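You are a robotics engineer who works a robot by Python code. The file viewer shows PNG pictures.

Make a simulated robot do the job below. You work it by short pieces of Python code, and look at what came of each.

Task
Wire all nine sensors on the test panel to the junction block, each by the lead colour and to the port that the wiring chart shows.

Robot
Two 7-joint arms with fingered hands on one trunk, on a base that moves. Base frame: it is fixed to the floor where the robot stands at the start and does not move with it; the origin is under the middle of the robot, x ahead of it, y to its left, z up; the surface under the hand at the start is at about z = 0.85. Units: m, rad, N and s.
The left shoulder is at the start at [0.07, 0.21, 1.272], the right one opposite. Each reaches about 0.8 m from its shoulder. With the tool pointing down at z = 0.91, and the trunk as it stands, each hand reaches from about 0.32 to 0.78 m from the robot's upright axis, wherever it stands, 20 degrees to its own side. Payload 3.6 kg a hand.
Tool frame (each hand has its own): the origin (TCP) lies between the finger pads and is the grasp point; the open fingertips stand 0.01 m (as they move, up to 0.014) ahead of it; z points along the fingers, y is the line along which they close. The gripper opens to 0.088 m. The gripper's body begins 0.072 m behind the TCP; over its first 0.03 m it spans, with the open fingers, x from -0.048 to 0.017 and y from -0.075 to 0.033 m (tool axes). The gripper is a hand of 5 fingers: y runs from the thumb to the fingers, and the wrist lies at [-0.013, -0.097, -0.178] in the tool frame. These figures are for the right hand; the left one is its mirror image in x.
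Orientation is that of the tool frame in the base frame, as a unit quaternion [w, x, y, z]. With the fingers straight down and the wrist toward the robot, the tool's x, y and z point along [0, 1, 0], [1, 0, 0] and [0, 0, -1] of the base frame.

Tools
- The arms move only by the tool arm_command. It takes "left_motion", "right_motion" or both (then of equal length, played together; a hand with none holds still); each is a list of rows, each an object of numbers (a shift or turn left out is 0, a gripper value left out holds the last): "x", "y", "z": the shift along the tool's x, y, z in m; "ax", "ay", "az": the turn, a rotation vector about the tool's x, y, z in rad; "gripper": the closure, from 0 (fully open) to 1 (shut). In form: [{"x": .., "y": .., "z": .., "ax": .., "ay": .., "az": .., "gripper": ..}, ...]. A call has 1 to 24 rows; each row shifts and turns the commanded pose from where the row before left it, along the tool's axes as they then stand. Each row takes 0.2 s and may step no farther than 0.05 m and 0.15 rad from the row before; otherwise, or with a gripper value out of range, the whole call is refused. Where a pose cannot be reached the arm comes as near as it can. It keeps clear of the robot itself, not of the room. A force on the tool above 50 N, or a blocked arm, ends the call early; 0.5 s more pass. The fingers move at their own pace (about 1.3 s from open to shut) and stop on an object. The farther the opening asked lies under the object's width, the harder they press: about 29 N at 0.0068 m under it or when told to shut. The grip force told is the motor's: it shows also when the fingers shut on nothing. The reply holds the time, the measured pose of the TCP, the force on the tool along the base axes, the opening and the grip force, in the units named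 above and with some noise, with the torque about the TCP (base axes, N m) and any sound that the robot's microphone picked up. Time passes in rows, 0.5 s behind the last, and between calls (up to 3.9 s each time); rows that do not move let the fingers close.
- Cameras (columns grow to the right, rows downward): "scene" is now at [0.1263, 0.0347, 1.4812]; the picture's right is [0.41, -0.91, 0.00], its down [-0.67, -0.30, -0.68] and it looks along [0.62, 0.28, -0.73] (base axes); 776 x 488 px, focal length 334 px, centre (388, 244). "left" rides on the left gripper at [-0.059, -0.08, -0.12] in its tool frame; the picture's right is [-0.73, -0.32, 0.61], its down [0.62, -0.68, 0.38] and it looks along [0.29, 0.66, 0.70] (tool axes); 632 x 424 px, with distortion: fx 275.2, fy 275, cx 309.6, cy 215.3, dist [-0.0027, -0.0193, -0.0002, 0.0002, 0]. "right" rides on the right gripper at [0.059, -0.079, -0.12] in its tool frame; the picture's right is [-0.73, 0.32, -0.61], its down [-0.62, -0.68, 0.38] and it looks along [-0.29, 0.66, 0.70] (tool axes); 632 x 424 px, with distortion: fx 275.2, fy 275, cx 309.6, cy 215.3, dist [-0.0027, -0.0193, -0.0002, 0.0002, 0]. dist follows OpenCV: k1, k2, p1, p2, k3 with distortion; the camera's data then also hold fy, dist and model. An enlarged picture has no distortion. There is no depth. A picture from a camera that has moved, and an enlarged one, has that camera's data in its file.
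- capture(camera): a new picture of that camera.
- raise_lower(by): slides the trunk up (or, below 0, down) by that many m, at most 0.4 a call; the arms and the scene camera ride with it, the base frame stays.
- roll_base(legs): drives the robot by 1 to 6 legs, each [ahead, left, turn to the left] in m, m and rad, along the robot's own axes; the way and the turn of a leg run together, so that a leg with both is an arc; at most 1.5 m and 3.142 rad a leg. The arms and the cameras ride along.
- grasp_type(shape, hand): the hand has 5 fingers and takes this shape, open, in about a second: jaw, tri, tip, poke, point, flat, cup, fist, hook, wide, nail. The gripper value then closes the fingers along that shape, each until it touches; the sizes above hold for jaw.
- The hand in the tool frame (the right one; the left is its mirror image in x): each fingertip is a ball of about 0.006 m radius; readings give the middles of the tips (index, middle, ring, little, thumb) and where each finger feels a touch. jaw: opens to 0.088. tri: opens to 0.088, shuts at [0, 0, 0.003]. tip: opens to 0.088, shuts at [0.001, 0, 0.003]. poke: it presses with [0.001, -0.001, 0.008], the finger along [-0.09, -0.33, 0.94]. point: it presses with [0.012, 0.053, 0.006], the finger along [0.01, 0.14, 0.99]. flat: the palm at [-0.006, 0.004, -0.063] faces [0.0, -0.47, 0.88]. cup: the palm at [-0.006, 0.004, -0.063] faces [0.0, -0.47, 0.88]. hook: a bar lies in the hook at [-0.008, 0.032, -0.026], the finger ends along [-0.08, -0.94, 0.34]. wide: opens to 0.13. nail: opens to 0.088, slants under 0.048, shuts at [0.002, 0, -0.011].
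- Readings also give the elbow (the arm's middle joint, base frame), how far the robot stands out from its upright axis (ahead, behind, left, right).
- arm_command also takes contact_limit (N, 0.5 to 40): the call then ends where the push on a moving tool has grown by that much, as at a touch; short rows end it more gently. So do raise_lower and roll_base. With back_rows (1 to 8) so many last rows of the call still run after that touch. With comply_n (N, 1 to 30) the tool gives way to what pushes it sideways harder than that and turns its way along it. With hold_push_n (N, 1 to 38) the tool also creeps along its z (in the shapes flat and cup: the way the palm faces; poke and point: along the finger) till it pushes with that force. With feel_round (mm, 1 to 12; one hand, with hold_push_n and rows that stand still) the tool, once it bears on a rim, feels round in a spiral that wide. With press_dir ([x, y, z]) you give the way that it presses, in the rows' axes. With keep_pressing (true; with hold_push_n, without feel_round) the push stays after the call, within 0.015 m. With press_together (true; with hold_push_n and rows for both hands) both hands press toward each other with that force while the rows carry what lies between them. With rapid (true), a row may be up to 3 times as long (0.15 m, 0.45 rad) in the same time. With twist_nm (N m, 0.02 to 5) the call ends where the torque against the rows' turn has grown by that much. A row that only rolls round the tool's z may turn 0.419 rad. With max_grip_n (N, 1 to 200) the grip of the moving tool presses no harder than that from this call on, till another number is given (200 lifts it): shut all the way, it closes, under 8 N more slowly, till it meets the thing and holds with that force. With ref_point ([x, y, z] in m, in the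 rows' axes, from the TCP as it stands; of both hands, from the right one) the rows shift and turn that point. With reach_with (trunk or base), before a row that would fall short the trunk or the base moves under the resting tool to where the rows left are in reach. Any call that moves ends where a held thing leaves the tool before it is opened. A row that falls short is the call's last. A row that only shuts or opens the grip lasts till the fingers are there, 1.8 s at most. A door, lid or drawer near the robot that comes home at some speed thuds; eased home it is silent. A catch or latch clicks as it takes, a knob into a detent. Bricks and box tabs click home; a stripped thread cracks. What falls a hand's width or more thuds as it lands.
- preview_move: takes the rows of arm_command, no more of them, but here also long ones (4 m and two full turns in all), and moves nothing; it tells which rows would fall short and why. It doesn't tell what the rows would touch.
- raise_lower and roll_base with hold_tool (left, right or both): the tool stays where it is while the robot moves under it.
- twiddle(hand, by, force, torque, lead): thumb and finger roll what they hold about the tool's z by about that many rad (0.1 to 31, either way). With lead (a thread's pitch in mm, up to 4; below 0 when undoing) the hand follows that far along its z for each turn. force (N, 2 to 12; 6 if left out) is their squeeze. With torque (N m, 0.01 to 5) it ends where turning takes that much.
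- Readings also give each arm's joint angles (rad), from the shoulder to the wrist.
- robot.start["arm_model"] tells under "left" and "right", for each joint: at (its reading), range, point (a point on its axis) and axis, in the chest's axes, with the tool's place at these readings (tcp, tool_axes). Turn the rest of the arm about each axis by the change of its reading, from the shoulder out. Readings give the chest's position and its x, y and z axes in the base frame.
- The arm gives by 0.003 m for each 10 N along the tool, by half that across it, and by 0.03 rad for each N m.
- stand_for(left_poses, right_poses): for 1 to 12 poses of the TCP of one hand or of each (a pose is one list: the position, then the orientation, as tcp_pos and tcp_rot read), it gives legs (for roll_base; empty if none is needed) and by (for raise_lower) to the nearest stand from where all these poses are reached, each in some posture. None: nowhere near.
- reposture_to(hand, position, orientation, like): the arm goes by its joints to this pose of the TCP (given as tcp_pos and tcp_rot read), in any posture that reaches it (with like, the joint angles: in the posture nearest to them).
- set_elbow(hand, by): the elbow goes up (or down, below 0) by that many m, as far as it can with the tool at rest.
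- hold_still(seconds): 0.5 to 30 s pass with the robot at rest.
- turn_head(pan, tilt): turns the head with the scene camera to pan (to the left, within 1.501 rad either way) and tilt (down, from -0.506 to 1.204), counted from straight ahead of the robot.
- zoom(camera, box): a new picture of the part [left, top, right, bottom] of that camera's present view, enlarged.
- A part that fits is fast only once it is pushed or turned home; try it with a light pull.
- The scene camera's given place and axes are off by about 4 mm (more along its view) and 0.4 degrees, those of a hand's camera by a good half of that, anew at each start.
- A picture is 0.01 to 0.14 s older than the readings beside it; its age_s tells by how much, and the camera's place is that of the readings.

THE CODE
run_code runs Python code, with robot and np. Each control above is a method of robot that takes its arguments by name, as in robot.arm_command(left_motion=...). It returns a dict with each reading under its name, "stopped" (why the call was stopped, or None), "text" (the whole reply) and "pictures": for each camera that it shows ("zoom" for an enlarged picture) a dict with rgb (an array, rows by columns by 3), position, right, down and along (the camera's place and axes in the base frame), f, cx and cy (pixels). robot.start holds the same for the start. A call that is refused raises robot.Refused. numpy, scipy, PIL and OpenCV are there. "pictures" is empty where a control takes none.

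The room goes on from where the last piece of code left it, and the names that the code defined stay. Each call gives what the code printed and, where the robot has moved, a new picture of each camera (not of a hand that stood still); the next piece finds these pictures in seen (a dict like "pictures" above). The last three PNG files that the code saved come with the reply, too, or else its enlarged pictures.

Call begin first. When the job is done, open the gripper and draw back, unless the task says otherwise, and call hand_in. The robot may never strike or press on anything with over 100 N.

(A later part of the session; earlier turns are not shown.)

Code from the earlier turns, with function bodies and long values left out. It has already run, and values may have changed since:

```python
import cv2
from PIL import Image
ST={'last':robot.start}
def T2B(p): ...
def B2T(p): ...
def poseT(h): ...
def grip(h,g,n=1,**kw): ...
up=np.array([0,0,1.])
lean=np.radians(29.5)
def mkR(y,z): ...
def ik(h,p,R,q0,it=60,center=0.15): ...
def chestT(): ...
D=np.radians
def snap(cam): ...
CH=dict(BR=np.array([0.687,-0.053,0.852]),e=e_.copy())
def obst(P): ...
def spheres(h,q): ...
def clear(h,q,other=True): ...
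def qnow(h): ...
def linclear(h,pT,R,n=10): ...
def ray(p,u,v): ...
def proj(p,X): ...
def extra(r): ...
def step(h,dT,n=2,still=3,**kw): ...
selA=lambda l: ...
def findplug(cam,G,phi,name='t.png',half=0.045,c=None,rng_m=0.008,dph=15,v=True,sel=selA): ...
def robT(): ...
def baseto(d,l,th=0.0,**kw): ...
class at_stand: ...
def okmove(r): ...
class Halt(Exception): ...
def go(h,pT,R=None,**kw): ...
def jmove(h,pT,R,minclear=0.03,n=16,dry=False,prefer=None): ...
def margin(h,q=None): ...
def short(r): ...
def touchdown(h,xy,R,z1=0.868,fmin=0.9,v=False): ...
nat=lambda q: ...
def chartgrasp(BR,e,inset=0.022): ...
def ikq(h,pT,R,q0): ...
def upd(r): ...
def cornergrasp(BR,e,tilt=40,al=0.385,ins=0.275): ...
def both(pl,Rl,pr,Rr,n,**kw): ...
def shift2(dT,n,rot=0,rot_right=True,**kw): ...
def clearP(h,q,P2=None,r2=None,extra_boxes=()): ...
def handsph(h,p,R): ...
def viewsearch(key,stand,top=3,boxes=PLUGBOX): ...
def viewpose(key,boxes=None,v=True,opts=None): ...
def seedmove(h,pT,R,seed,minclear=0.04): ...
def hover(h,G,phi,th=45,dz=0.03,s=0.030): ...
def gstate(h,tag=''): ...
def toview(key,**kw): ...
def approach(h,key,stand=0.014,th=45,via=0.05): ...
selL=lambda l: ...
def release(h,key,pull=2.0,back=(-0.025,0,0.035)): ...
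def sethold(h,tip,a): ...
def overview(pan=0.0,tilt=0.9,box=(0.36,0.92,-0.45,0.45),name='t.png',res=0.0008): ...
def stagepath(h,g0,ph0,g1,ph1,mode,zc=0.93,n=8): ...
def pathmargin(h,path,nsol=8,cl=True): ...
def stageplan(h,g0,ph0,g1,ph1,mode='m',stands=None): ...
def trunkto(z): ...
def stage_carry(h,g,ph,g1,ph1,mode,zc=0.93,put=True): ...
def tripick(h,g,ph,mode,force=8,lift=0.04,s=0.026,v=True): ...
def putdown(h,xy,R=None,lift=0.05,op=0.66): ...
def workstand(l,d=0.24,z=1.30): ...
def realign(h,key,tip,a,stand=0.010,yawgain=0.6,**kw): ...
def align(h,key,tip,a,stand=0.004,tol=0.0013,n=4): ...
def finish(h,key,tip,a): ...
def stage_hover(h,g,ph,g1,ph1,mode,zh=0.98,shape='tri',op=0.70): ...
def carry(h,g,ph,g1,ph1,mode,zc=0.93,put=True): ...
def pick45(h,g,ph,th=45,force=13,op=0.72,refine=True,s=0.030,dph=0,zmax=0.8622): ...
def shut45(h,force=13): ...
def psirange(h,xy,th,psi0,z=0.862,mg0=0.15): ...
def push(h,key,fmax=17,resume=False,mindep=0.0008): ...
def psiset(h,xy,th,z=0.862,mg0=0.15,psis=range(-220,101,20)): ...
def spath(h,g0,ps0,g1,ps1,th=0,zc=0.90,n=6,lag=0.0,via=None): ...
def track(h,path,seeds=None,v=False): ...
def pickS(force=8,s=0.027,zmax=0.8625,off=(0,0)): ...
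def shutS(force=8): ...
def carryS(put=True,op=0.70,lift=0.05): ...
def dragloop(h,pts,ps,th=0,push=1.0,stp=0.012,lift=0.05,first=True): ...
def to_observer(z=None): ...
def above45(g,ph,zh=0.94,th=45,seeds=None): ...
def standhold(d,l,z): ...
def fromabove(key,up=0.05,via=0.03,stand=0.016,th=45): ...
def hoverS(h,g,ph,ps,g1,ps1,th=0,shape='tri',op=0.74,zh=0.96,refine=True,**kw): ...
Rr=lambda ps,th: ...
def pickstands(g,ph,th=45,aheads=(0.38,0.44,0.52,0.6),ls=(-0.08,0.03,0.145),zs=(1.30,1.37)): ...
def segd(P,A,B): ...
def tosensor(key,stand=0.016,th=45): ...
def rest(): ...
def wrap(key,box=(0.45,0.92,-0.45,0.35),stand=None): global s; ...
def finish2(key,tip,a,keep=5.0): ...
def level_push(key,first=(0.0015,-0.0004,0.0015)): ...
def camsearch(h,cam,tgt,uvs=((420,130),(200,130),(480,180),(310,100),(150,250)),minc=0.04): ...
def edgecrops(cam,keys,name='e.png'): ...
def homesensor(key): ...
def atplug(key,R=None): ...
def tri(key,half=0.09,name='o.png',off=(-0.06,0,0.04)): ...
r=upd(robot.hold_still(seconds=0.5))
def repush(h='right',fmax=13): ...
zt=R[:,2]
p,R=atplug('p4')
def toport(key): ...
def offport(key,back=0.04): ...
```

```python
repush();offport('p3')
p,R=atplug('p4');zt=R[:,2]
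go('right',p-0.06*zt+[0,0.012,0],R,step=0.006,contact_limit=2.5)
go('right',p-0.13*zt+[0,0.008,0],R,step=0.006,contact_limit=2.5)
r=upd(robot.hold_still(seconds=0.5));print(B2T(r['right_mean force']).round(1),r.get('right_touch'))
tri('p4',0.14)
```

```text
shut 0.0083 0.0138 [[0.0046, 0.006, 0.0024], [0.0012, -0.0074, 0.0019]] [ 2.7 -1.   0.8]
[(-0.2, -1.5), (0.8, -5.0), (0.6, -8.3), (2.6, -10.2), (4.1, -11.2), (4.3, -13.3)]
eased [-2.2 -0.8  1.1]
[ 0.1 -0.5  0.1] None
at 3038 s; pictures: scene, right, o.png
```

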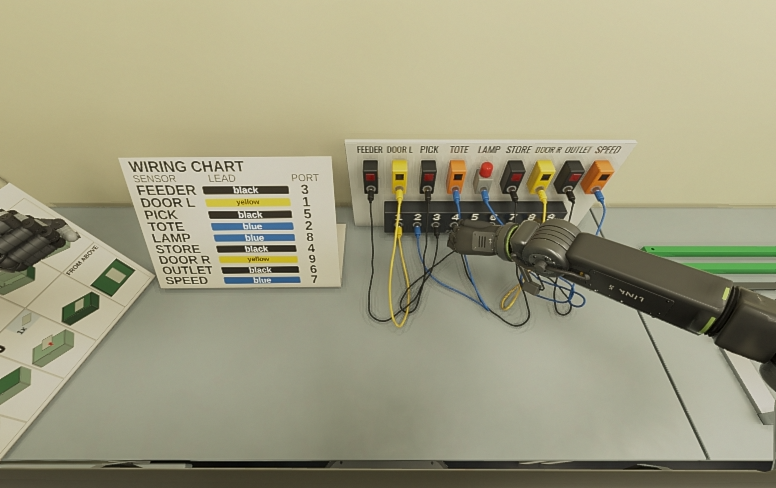

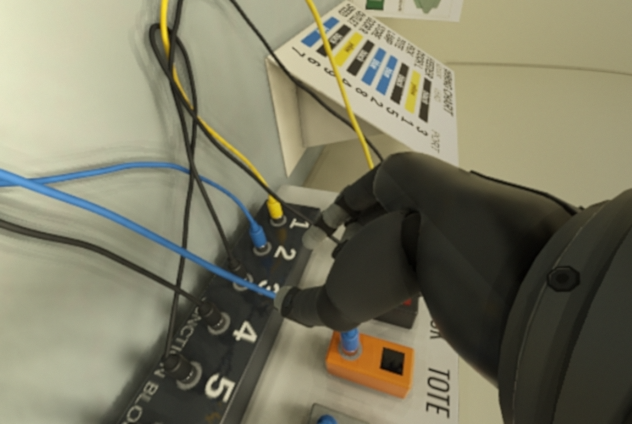

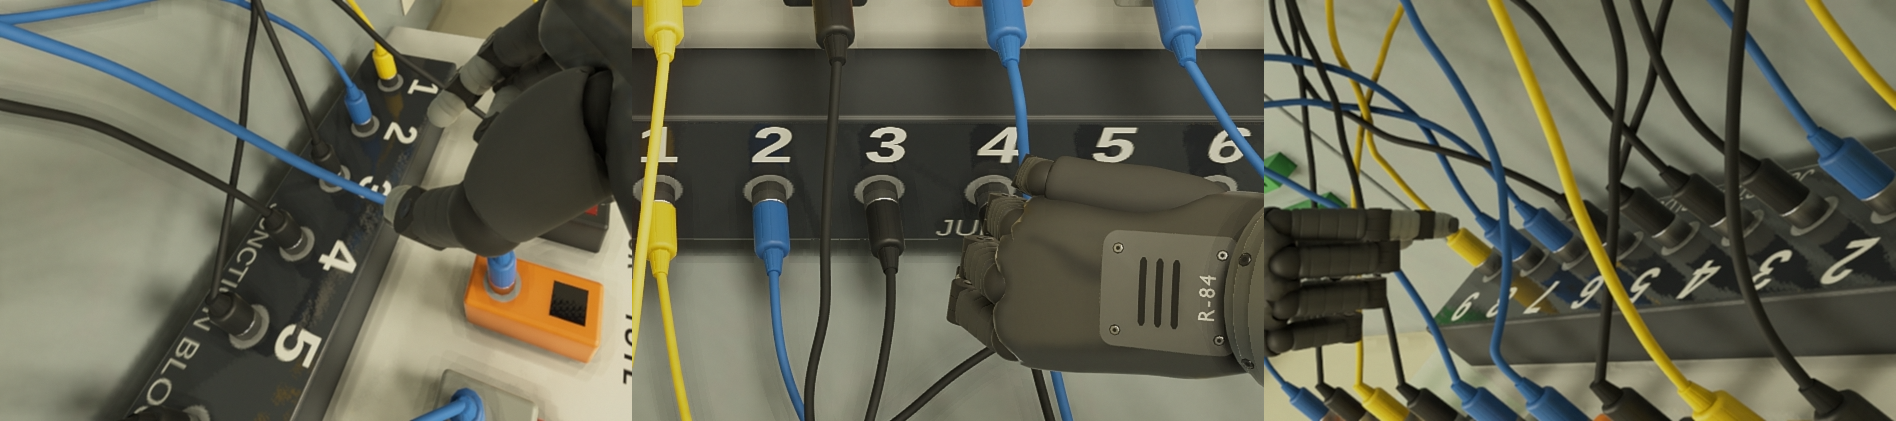

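```python
p,R=poseT('right');go('right',p+[-0.03,0,0.06],R,step=0.015,contact_limit=3)
baseto(0.26,0.0)
p,R=atplug('p7');zt=R[:,2]
print(linclear('right',p-0.14*zt,R))
go('right',p-0.17*zt,R,step=0.015);go('right',p-0.125*zt,R,step=0.008,contact_limit=2.5)
print(linclear('right',p,R))
tri('p7',0.14)
```

```text
base [ 0.2578 -0.0018  0.002 ] None {}
((0.122, 'sens'), np.float64(0.47), np.float64(0.0), array([ 0.21,  0.81, -0.51,  1.91, -2.05,  0.7 ,  1.77]))
((0.023, 'block'), np.float64(0.72), np.float64(0.0), array([ 0.7 ,  0.66, -1.12,  1.18, -1.29,  0.39,  1.1 ]))
at 3047 s; pictures: scene, right, left, o.png
```

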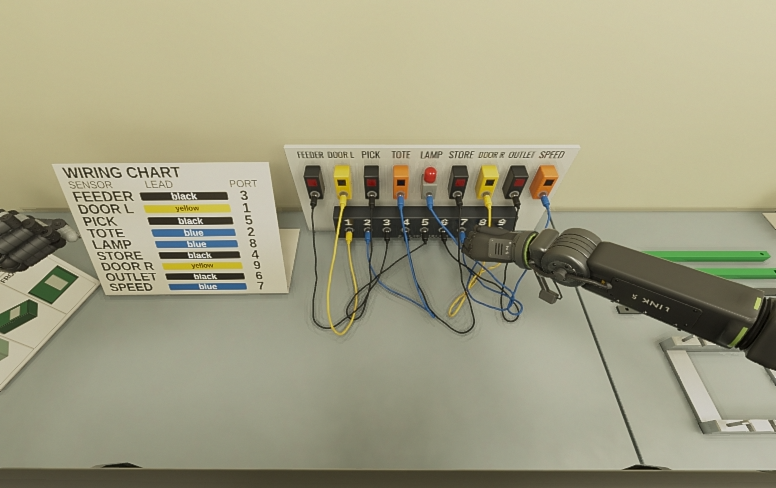

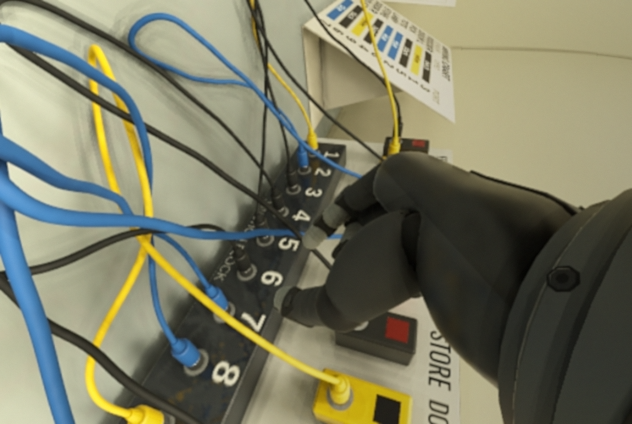

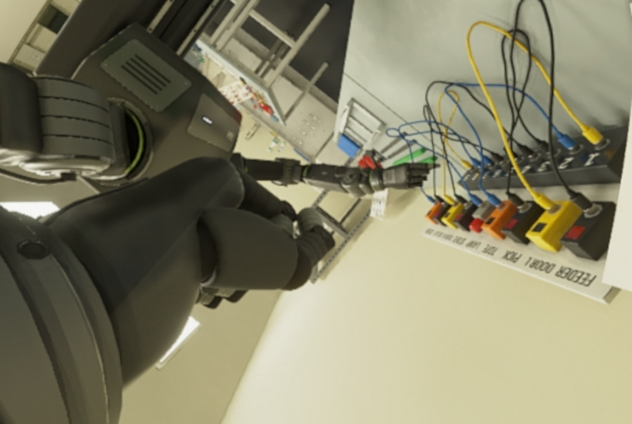

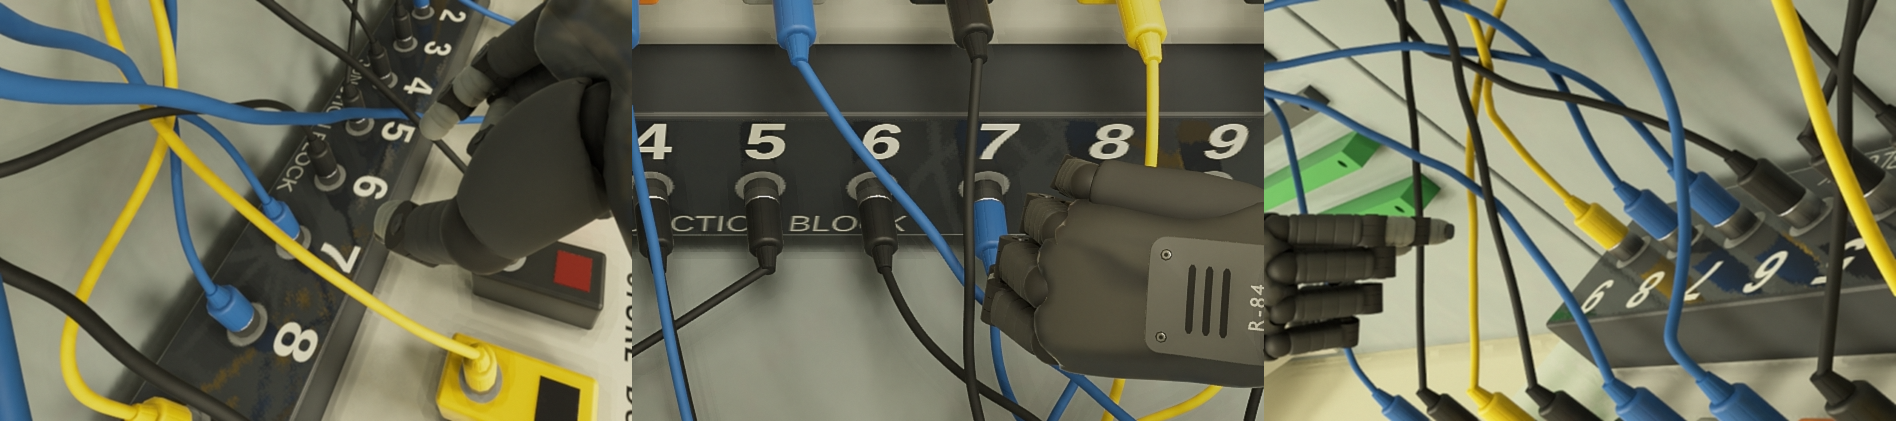

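```python
go('right',p-0.07*zt+[0,0.001,0],R,step=0.005,contact_limit=2.5)
tri('p7',0.12,name='o1.png')
toport('p7');tri('p7',0.10,off=(-0.04,0,0.03))
```

```text
p7 [ 0.0016  0.0012 -0.0006] [-0.1  0.3  0.4] None
at 3054 s; pictures: scene, right, o1.png, o.png
```

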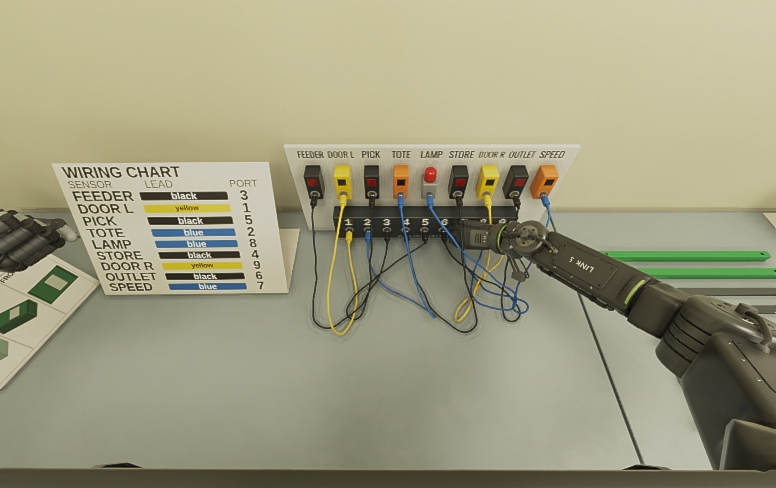

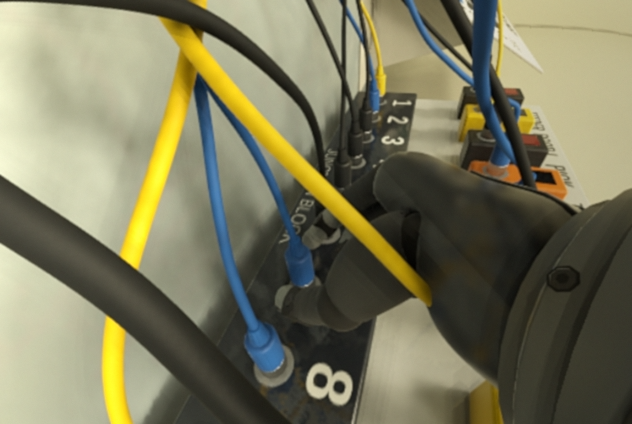

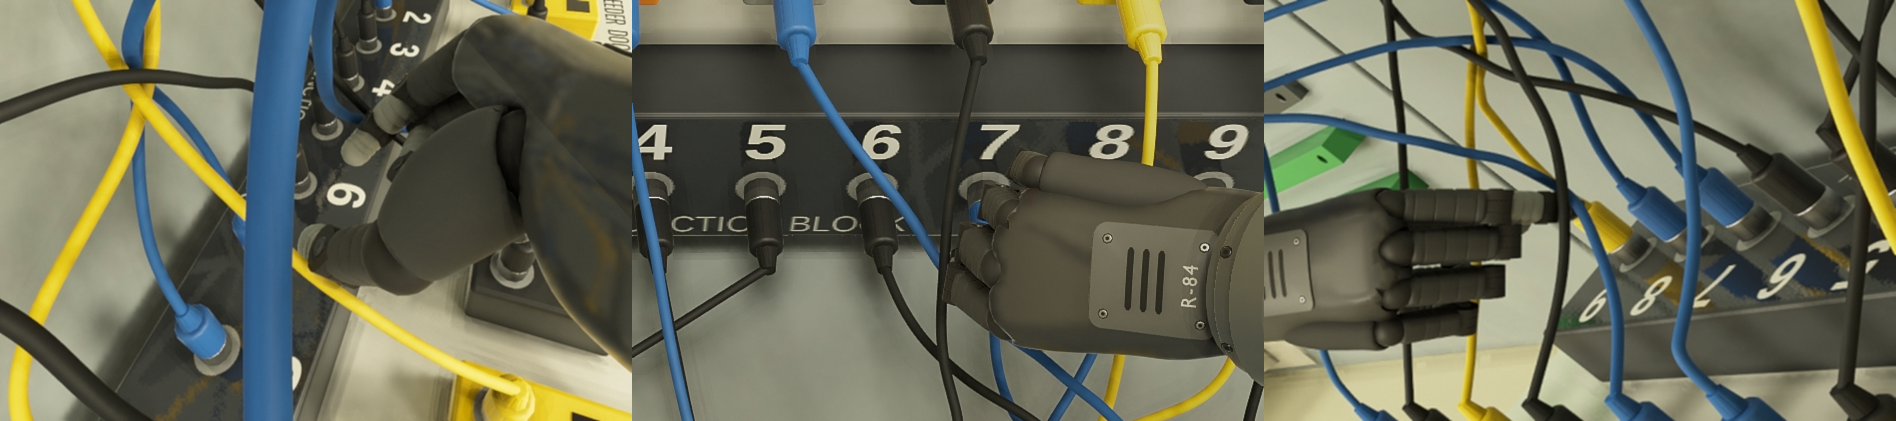

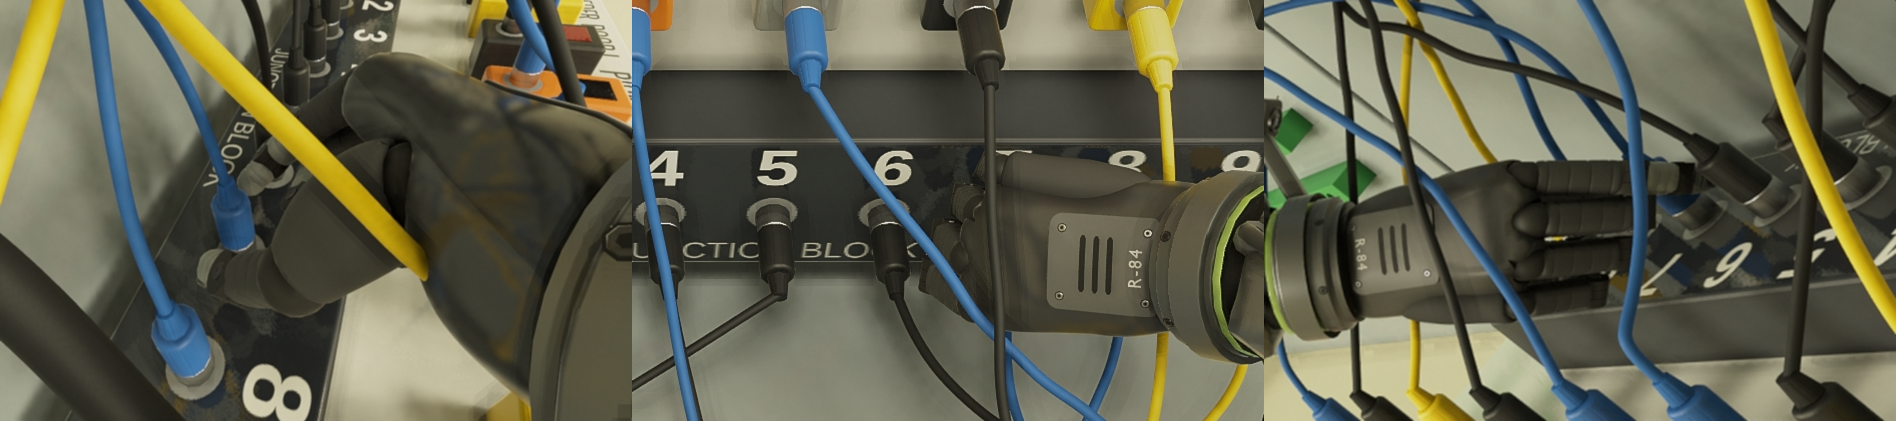

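```python
repush();offport('p7')
r=upd(robot.hold_still(seconds=0.5));print(B2T(r['right_mean force']).round(1),r.get('right_touch'))
tri('p7',0.12,name='o1.png')
```

```text
shut 0.009 0.0126 [[-0.0001, 0.0065, 0.0028], [0.0002, -0.0061, 0.0028]] [ 0.4 -0.5 -0.2]
[(0.8, -2.3), (2.5, -5.5), (2.8, -8.3), (3.5, -10.1), (3.7, -11.5), (4.0, -13.2)]
eased [-1.  -1.3  0.3]
[ 0.2 -0.1  0.4] None
at 3074 s; pictures: scene, right, o1.png
```

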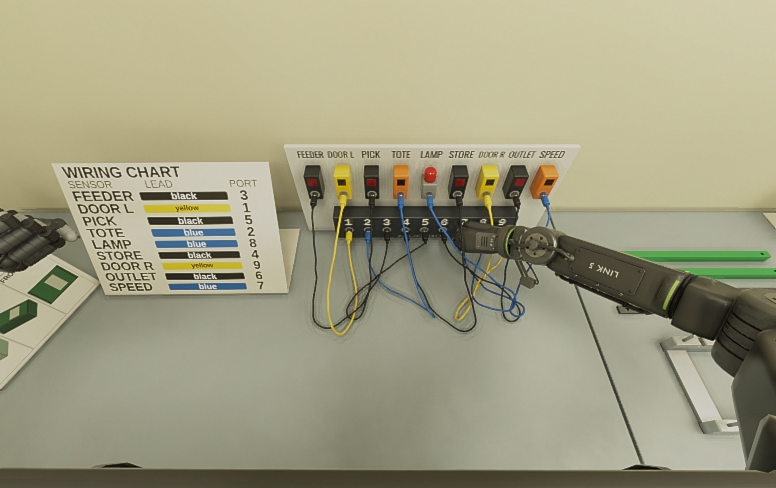

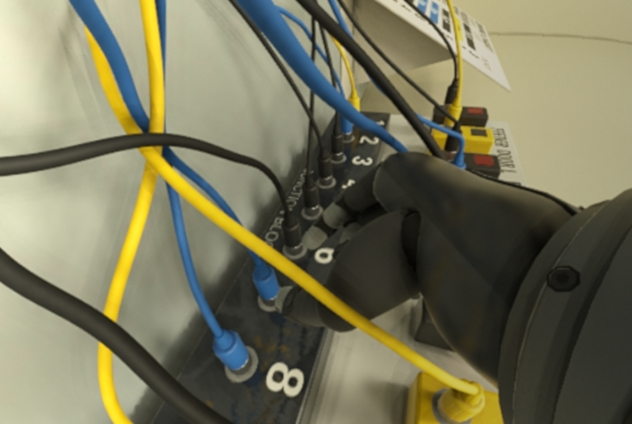

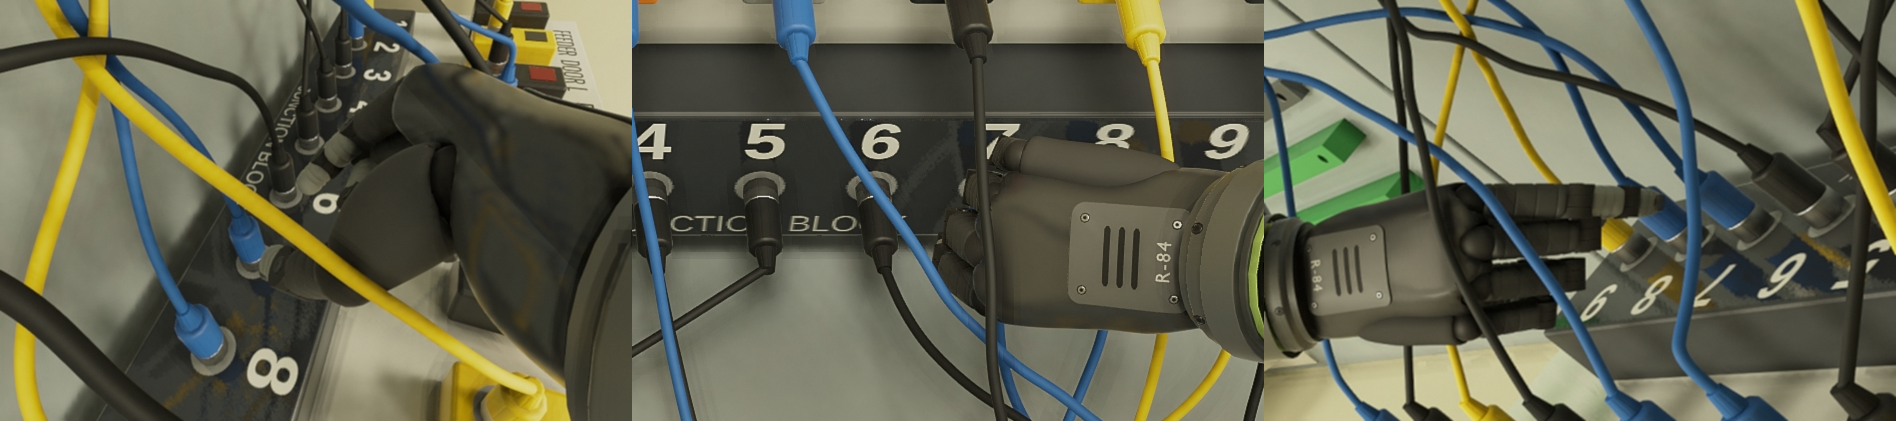

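```python
p,R=atplug('p7');zt=R[:,2]
go('right',p-0.14*zt,R,step=0.006,contact_limit=2)
go('right',p-0.2*zt+[0,0,0.06],R,step=0.015,contact_limit=3)
p,R,q=ST['edgepose'];seedmove('right',p+[0,0.025,0],R,q);upd(robot.hold_still(seconds=0.8))
edgecrops('right',['p4','p5','p6','p7','p8','p9','TOTE','LAMP','STORE','DOOR R','OUTLET','SPEED'],'e.png')
print(linclear('right',p+[0,0.15,0],R))
go('right',p+[0,0.15,0],R,step=0.02);upd(robot.hold_still(seconds=0.8))
edgecrops('right',['p1','p2','p3','p4','p5','p6','FEEDER','DOOR L','PICK','TOTE','LAMP','STORE'],'f.png')
```

```text
seedmove right [ 1.68  0.66 -1.88  1.43 -1.36  1.16  0.18] 0.0 0.25 (0.065, 'sens')
  -> [ 1.68  0.68 -1.85  1.45 -1.38  1.18  0.19] None
((0.066, 'panel'), np.float64(0.25), np.float64(0.0), array([ 1.69,  0.36, -1.89,  1.34, -1.35,  1.14,  0.38]))
at 3089 s; pictures: scene, right, e.png, f.png
```

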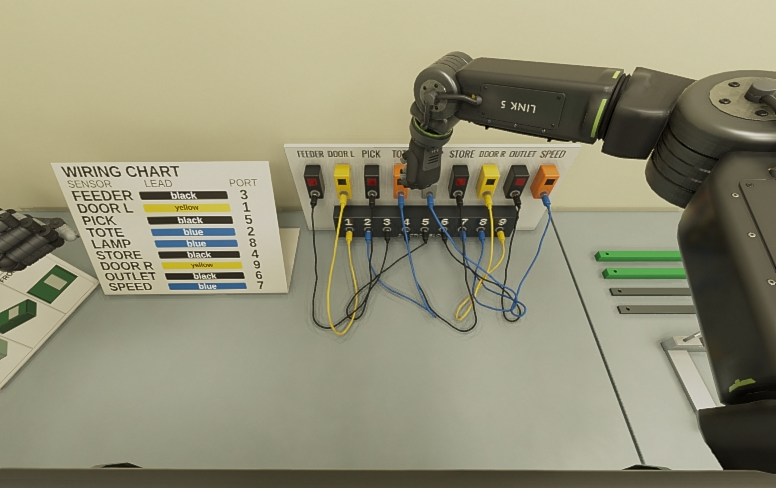

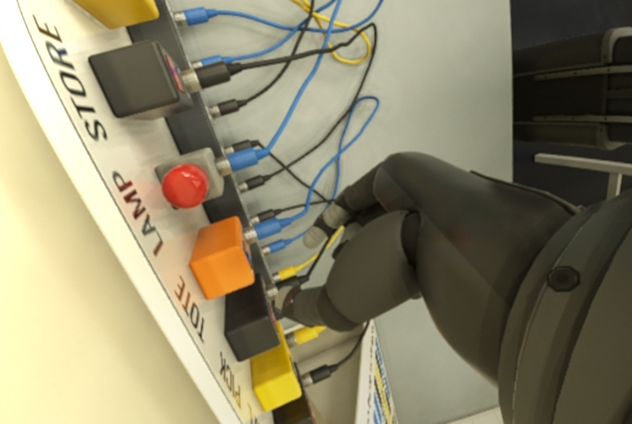

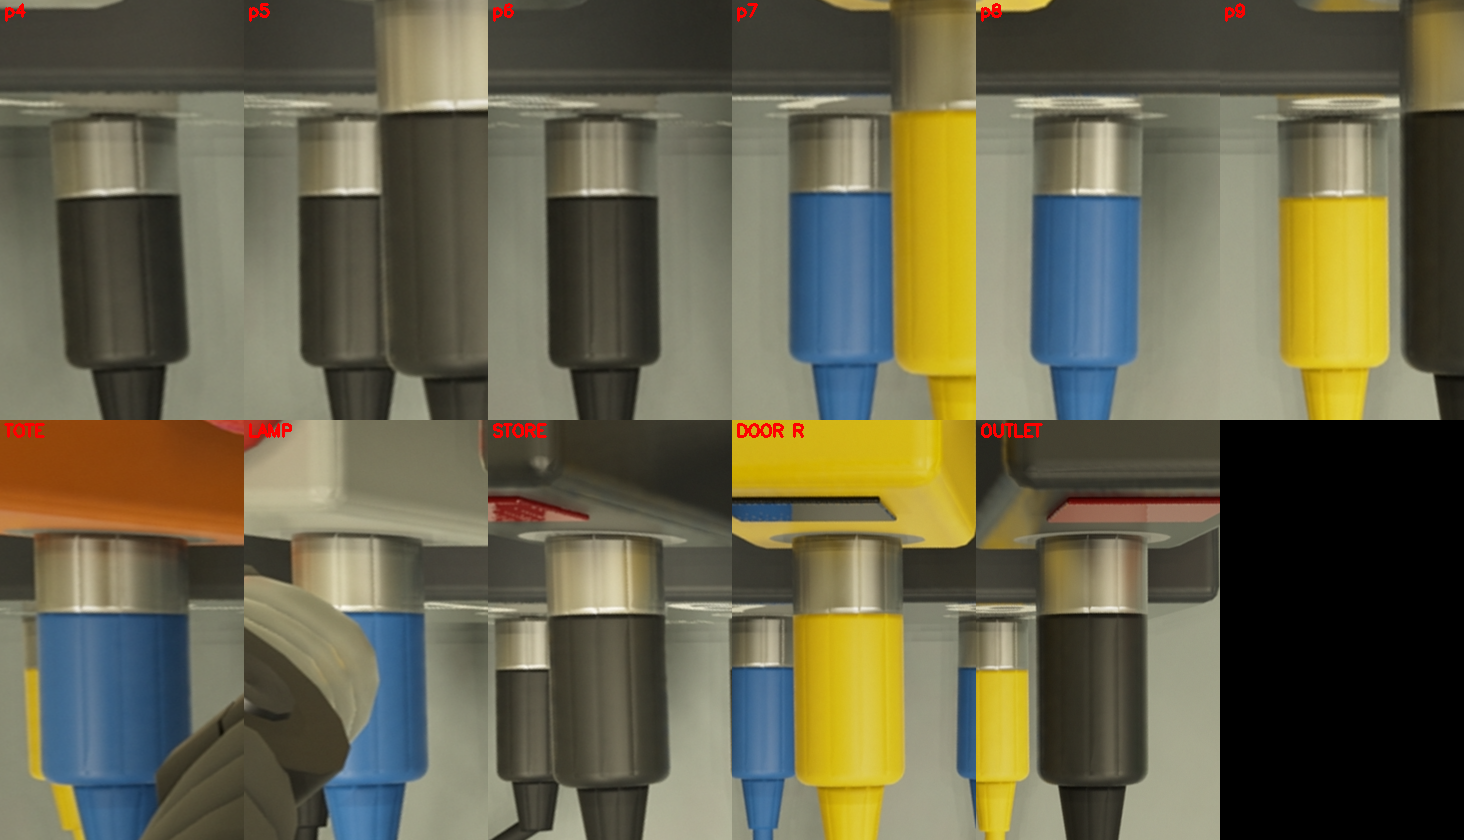

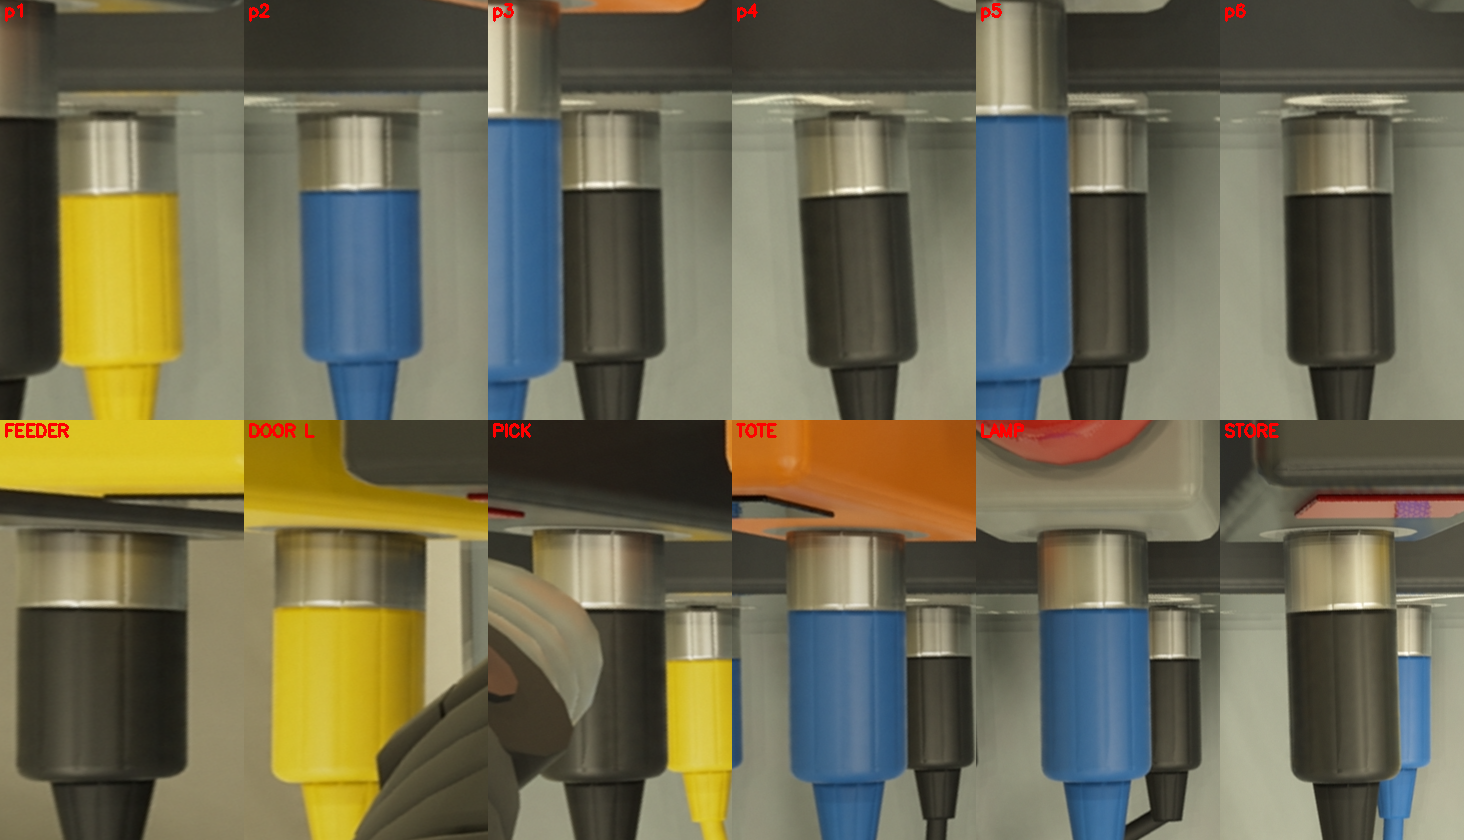

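```python
p,R=poseT('right');go('right',p+[-0.14,0,0.08],R,step=0.02)
def rgrasp(BR,e,inset=0.026,sh=0.125):
    n=np.array([-e[1],e[0],0]);s=np.sin(lean)*n+np.cos(lean)*up;y=np.cos(lean)*n-np.sin(lean)*up
    return BR+sh*s-inset*e+0.0015*y,mkR(y,-e)
SR=[0.45,0.93,-0.8,1.6,2.35,-0.68,0.45];SL=[1.5,0.8,-1.65,1.9,1.5,-1.05,1.5]
ev=lambda y:np.array([np.sin(D(y)),-np.cos(D(y)),0])
BR0=CH['BR'].copy();e0=CH['e']/np.linalg.norm(CH['e'])
CHsave=dict(CH)
with at_stand(0.30,0.145,1.34):
    p,R=rgrasp(BR0,e0,-0.02);y=R[:,1]
    print('R appr',track('right',[(p-0.12*y,R),(p-0.06*y,R),(p,R),rgrasp(BR0,e0)],seeds=[SR],v=True)[:3])
    p,R=cornergrasp(BR0,e0,30,0.23,0.283)
    print('L appr',track('left',[(p-0.07*R[:,2],R),(p,R)],seeds=[SL],v=True)[:3])
for st,poses in [((0.0,0.145,1.34),[((0.443,0.232),0.8),((0.443,0.08),0.8),((0.443,-0.06),0.8)]),((0.2,0.145,1.34),[((0.63,-0.06),0.8),((0.658,-0.061),9)])]:
    with at_stand(*st):
        for b,yw in poses:
            B=np.array([*b,0.852]);CH['BR']=B;CH['e']=ev(yw)
            out=[]
            for h,(p,R),sd in (('right',rgrasp(B,ev(yw)),SR),('left',cornergrasp(B,ev(yw),30,0.23,0.283),SL)):
                c,Rc=chestT();q,e_,m,pt=ik(h,Rc.T@(p-c),Rc.T@R,np.array(sd,float),center=0.05)
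                P,rad=spheres(h,q);o={k:float((v-rad).min()) for k,v in obst(P).items() if k!='chart'};k=min(o,key=o.get)
                out.append((h,q.round(1).tolist(),round(e_,3),round(float(m),2),k,round(o[k],3),(Rc@pt[3]+c).round(2).tolist()))
            print(st,b,out)
CH.update(CHsave);print(CH)
```

```text
[ 0.9  0.7 -1.8  1.9  2.3  0.5  0.6] [0.52 0.75 0.75 0.65] [ 0.5  0.3 -1.   1.3  1.5 -0.2  1. ]
R appr (0.52, array([ 0.93,  0.65, -1.83,  1.93,  2.34,  0.47,  0.64]), (0.006, 'chart'))
    [ 1.5  0.8 -1.6  0.7  2.  -1.4  0.2] [0.02 0.2 ] [ 1.4  0.9 -1.5  1.1  1.9 -1.2  0.4]
L appr (0.02, array([ 1.55,  0.76, -1.58,  0.67,  2.02, -1.39,  0.17]), (-0.0, 'chart'))
(0.0, 0.145, 1.34) (0.443, 0.232) [('right', [0.5, 0.3, -1.1, 1.3, 1.6, -0.1, 1.0], np.float64(0.0), 0.69, 'table', 0.048, [0.23, -0.13, 1.09]), ('left', [1.4, 0.9, -1.5, 1.1, 1.9, -1.2, 0.4], np.float64(0.0), 0.19, 'table', 0.235, [0.28, 0.58, 1.31])]
(0.0, 0.145, 1.34) (0.443, 0.08) [('right', [0.2, 0.4, -0.6, 1.4, 1.8, -0.6, 0.6], np.float64(0.0), 0.84, 'table', 0.048, [0.16, -0.18, 1.07]), ('left', [1.4, 0.8, -1.5, 1.3, 1.7, -1.1, 0.8], np.float64(0.0), 0.32, 'table', 0.235, [0.31, 0.54, 1.3])]
(0.0, 0.145, 1.34) (0.443, -0.06) [('right', [0.2, 0.5, -0.2, 1.3, 1.9, -0.9, 0.4], np.float64(0.0), 0.5, 'table', 0.048, [0.14, -0.21, 1.08]), ('left', [1.4, 0.5, -1.6, 1.3, 1.6, -1.0, 1.1], np.float64(0.0), 0.36, 'table', 0.235, [0.35, 0.47, 1.3])]
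(0.2, 0.145, 1.34) (0.63, -0.06) [('right', [0.1, 0.5, -0.2, 1.4, 1.9, -0.9, 0.4], np.float64(0.0), 0.51, 'table', 0.048, [0.32, -0.22, 1.08]), ('left', [1.4, 0.5, -1.6, 1.4, 1.6, -1.0, 1.1], np.float64(0.0), 0.37, 'sens', 0.069, [0.55, 0.48, 1.3])]
(0.2, 0.145, 1.34) (0.658, -0.061) [('right', [0.3, 0.5, -0.4, 1.1, 2.0, -1.1, 0.3], np.float64(0.0), 0.36, 'table', 0.048, [0.38, -0.21, 1.09]), ('left', [1.4, 0.6, -1.6, 1.5, 1.5, -1.0, 1.4], np.float64(0.0), 0.4, 'sens', 0.086, [0.54, 0.5, 1.31])]
{'BR': array([0.743, 0.232, 0.852]), 'e': array([ 0.014, -1.   ,  0.   ])}
at 3092 s; pictures: scene, right
```

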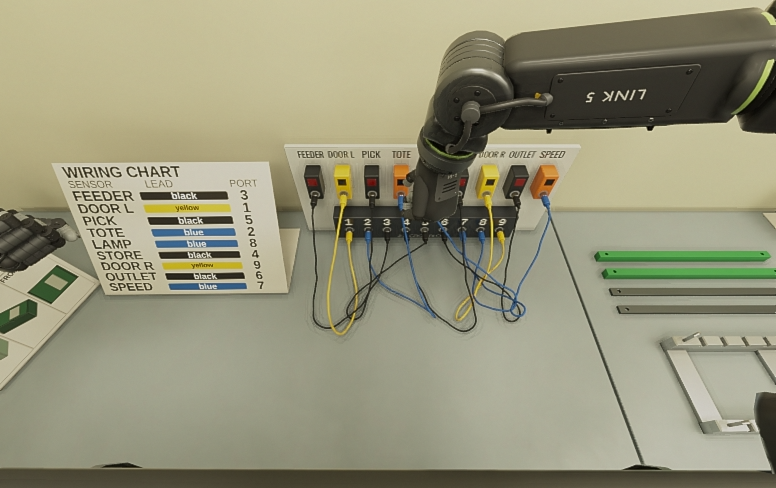

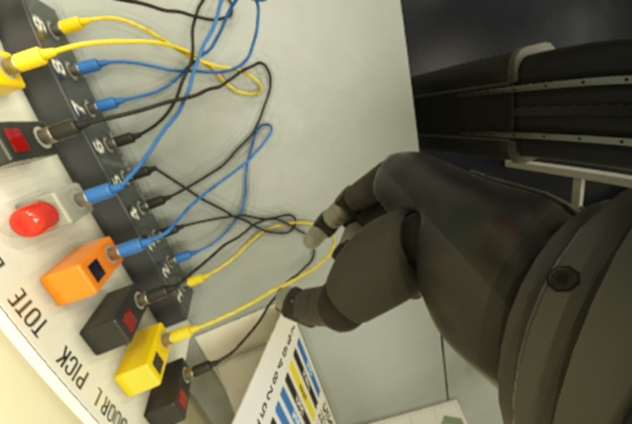

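```python
n0=np.array([-e0[1],e0[0],0]);s0=np.sin(lean)*n0+np.cos(lean)*up
for z in (1.34,1.38,1.42):
  with at_stand(0.30,0.145,z):
    p,R=rgrasp(BR0,e0,-0.02);y=R[:,1]
    print(z,'R',track('right',[(p-0.12*y,R),(p-0.06*y,R),(p,R),rgrasp(BR0,e0)],seeds=[SR])[:3])
    for tl in (20,30,40):
        p,R=cornergrasp(BR0,e0,tl,0.23,0.283)
        print('  L',tl,track('left',[(p+0.045*s0-[0.08,0,-0.06],R),(p+0.045*s0,R),(p,R)],seeds=[SL])[:3])
```

```text
1.34 R (0.52, array([ 0.93,  0.65, -1.83,  1.93,  2.34,  0.47,  0.64]), (0.006, 'chart'))
  L 20 (0.08, array([ 1.84,  1.07, -1.82,  1.44,  1.91, -1.33,  0.53]), (0.007, 'chart'))
  L 30 (0.11, array([ 1.73,  1.13, -1.69,  1.42,  1.98, -1.3 ,  0.55]), (-0.0, 'chart'))
  L 40 (0.13, array([ 1.57,  1.18, -1.52,  1.42,  2.05, -1.26,  0.58]), (-0.008, 'chart'))
1.38 R (0.48, array([ 0.74,  0.63, -1.69,  1.79,  2.17,  0.36,  0.68]), (0.006, 'chart'))
  L 20 (0.14, array([ 1.71,  1.09, -1.75,  1.45,  1.85, -1.28,  0.53]), (0.007, 'chart'))
  L 30 (0.16, array([ 1.58,  1.14, -1.61,  1.43,  1.93, -1.24,  0.54]), (-0.0, 'chart'))
  L 40 (0.16, array([ 1.42,  1.18, -1.44,  1.42,  2.01, -1.21,  0.54]), (-0.008, 'chart'))
1.42 R (0.34, array([ 0.5 ,  0.57, -1.44,  1.64,  1.89,  0.19,  0.78]), (0.006, 'chart'))
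  L 20 (0.19, array([ 1.56,  1.08, -1.67,  1.45,  1.8 , -1.22,  0.52]), (0.007, 'chart'))
  L 30 (0.2, array([ 1.43,  1.13, -1.53,  1.42,  1.89, -1.19,  0.51]), (-0.0, 'chart'))
  L 40 (0.19, array([ 1.27,  1.16, -1.35,  1.4 ,  1.98, -1.16,  0.5 ]), (-0.008, 'chart'))
at 3092 s; pictures: none, as the robot has not moved
```

```python
p,R=poseT('right');go('right',[0.66,-0.12,1.22],R,step=0.03)
with at_stand(0.30,0.145,1.38): print(clear('left',qnow('left')),clear('right',qnow('right')))
trunkto(1.38);baseto(0.30,0.145)
for h in ('left','right'):
    upd(robot.grasp_type(shape='jaw',hand=h));grip(h,0.6,1)
p,R=rgrasp(BR0,e0,-0.02);y=R[:,1]
seedmove('right',p-0.14*y+[0,-0.06,0.08],R,[0.74,0.63,-1.69,1.79,2.17,0.36,0.68],minclear=0.05)
p,R=cornergrasp(BR0,e0,30,0.23,0.283)
seedmove('left',p+0.045*s0-[0.10,0,-0.07],R,[1.58,1.14,-1.61,1.43,1.93,-1.24,0.54],minclear=0.05)
```

```text
(0.222, 'mailer') (0.249, 'wall')
trunk 1.3805 None
base [0.2984 0.1513 0.005 ] None {}
seedmove right [ 1.03  0.93 -1.87  2.19  2.35  0.43  0.63] 0.0 0.32 (0.153, 'sens')
  -> [ 1.03  0.93 -1.88  2.2   2.35  0.43  0.62] None
seedmove left [ 1.61  1.2  -1.61  1.55  1.92 -1.25  0.6 ] 0.0 0.16 (0.05, 'wall')
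  -> [ 1.47  1.21 -1.44  1.58  1.86 -1.27  0.62] None
at 3108 s; pictures: scene, right, left
```

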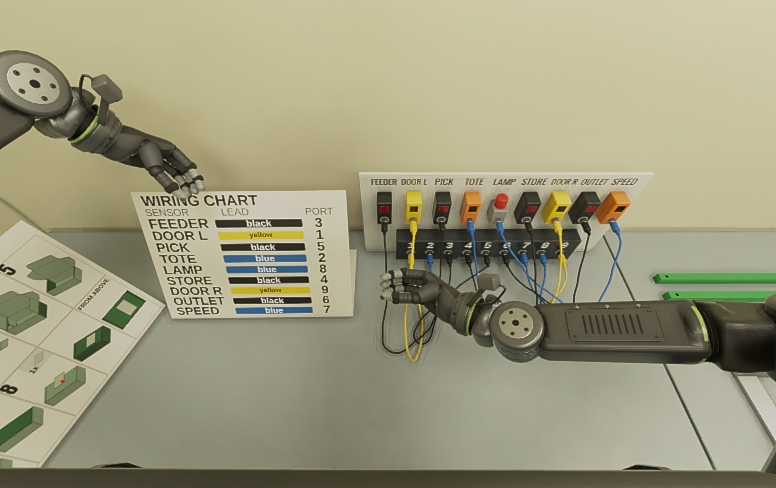

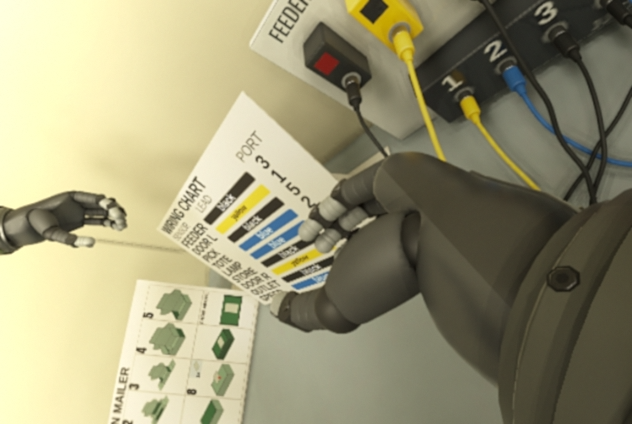

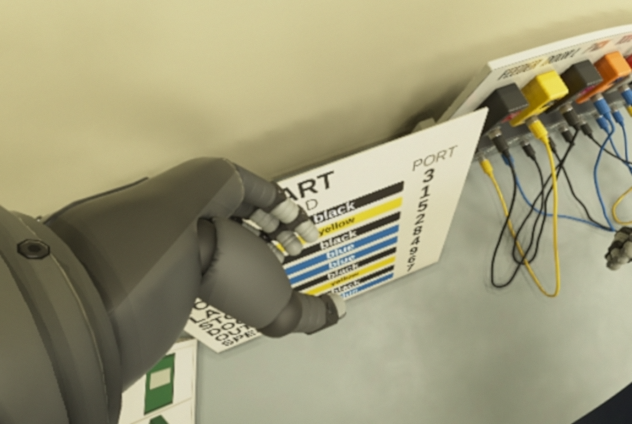

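```python
def corners(B,e):
    n=np.array([-e[1],e[0],0]);s=np.sin(lean)*n+np.cos(lean)*up
    return [B,B-0.42*e,B-0.42*e+0.3*s,B+0.3*s,B+0.19*n,B+0.19*n-0.42*e]
def showchart(sets,cams=('scene',),name='o.png',sc=2):
    ims=[]
    for cam in cams:
        c=snap(cam);im=cv2.resize(c['rgb'],None,fx=sc,fy=sc,interpolation=cv2.INTER_CUBIC)
        for (B,e),col in zip(sets,[(255,0,0),(0,0,255),(0,160,0)]):
            for X in corners(B,e):
                u,v=proj(c,T2B(X));cv2.circle(im,(int(round((u+0.5)*sc-0.5)),int(round((v+0.5)*sc-0.5))),4,col,1)
        ims.append(im[:848])
    Image.fromarray(np.hstack(ims)).save(name)
showchart([(BR0,e0)]);showchart([(BR0,e0)],('left','right'),'o1.png',sc=1.4)
```

```text
at 3108 s; pictures: o.png, o1.png
```

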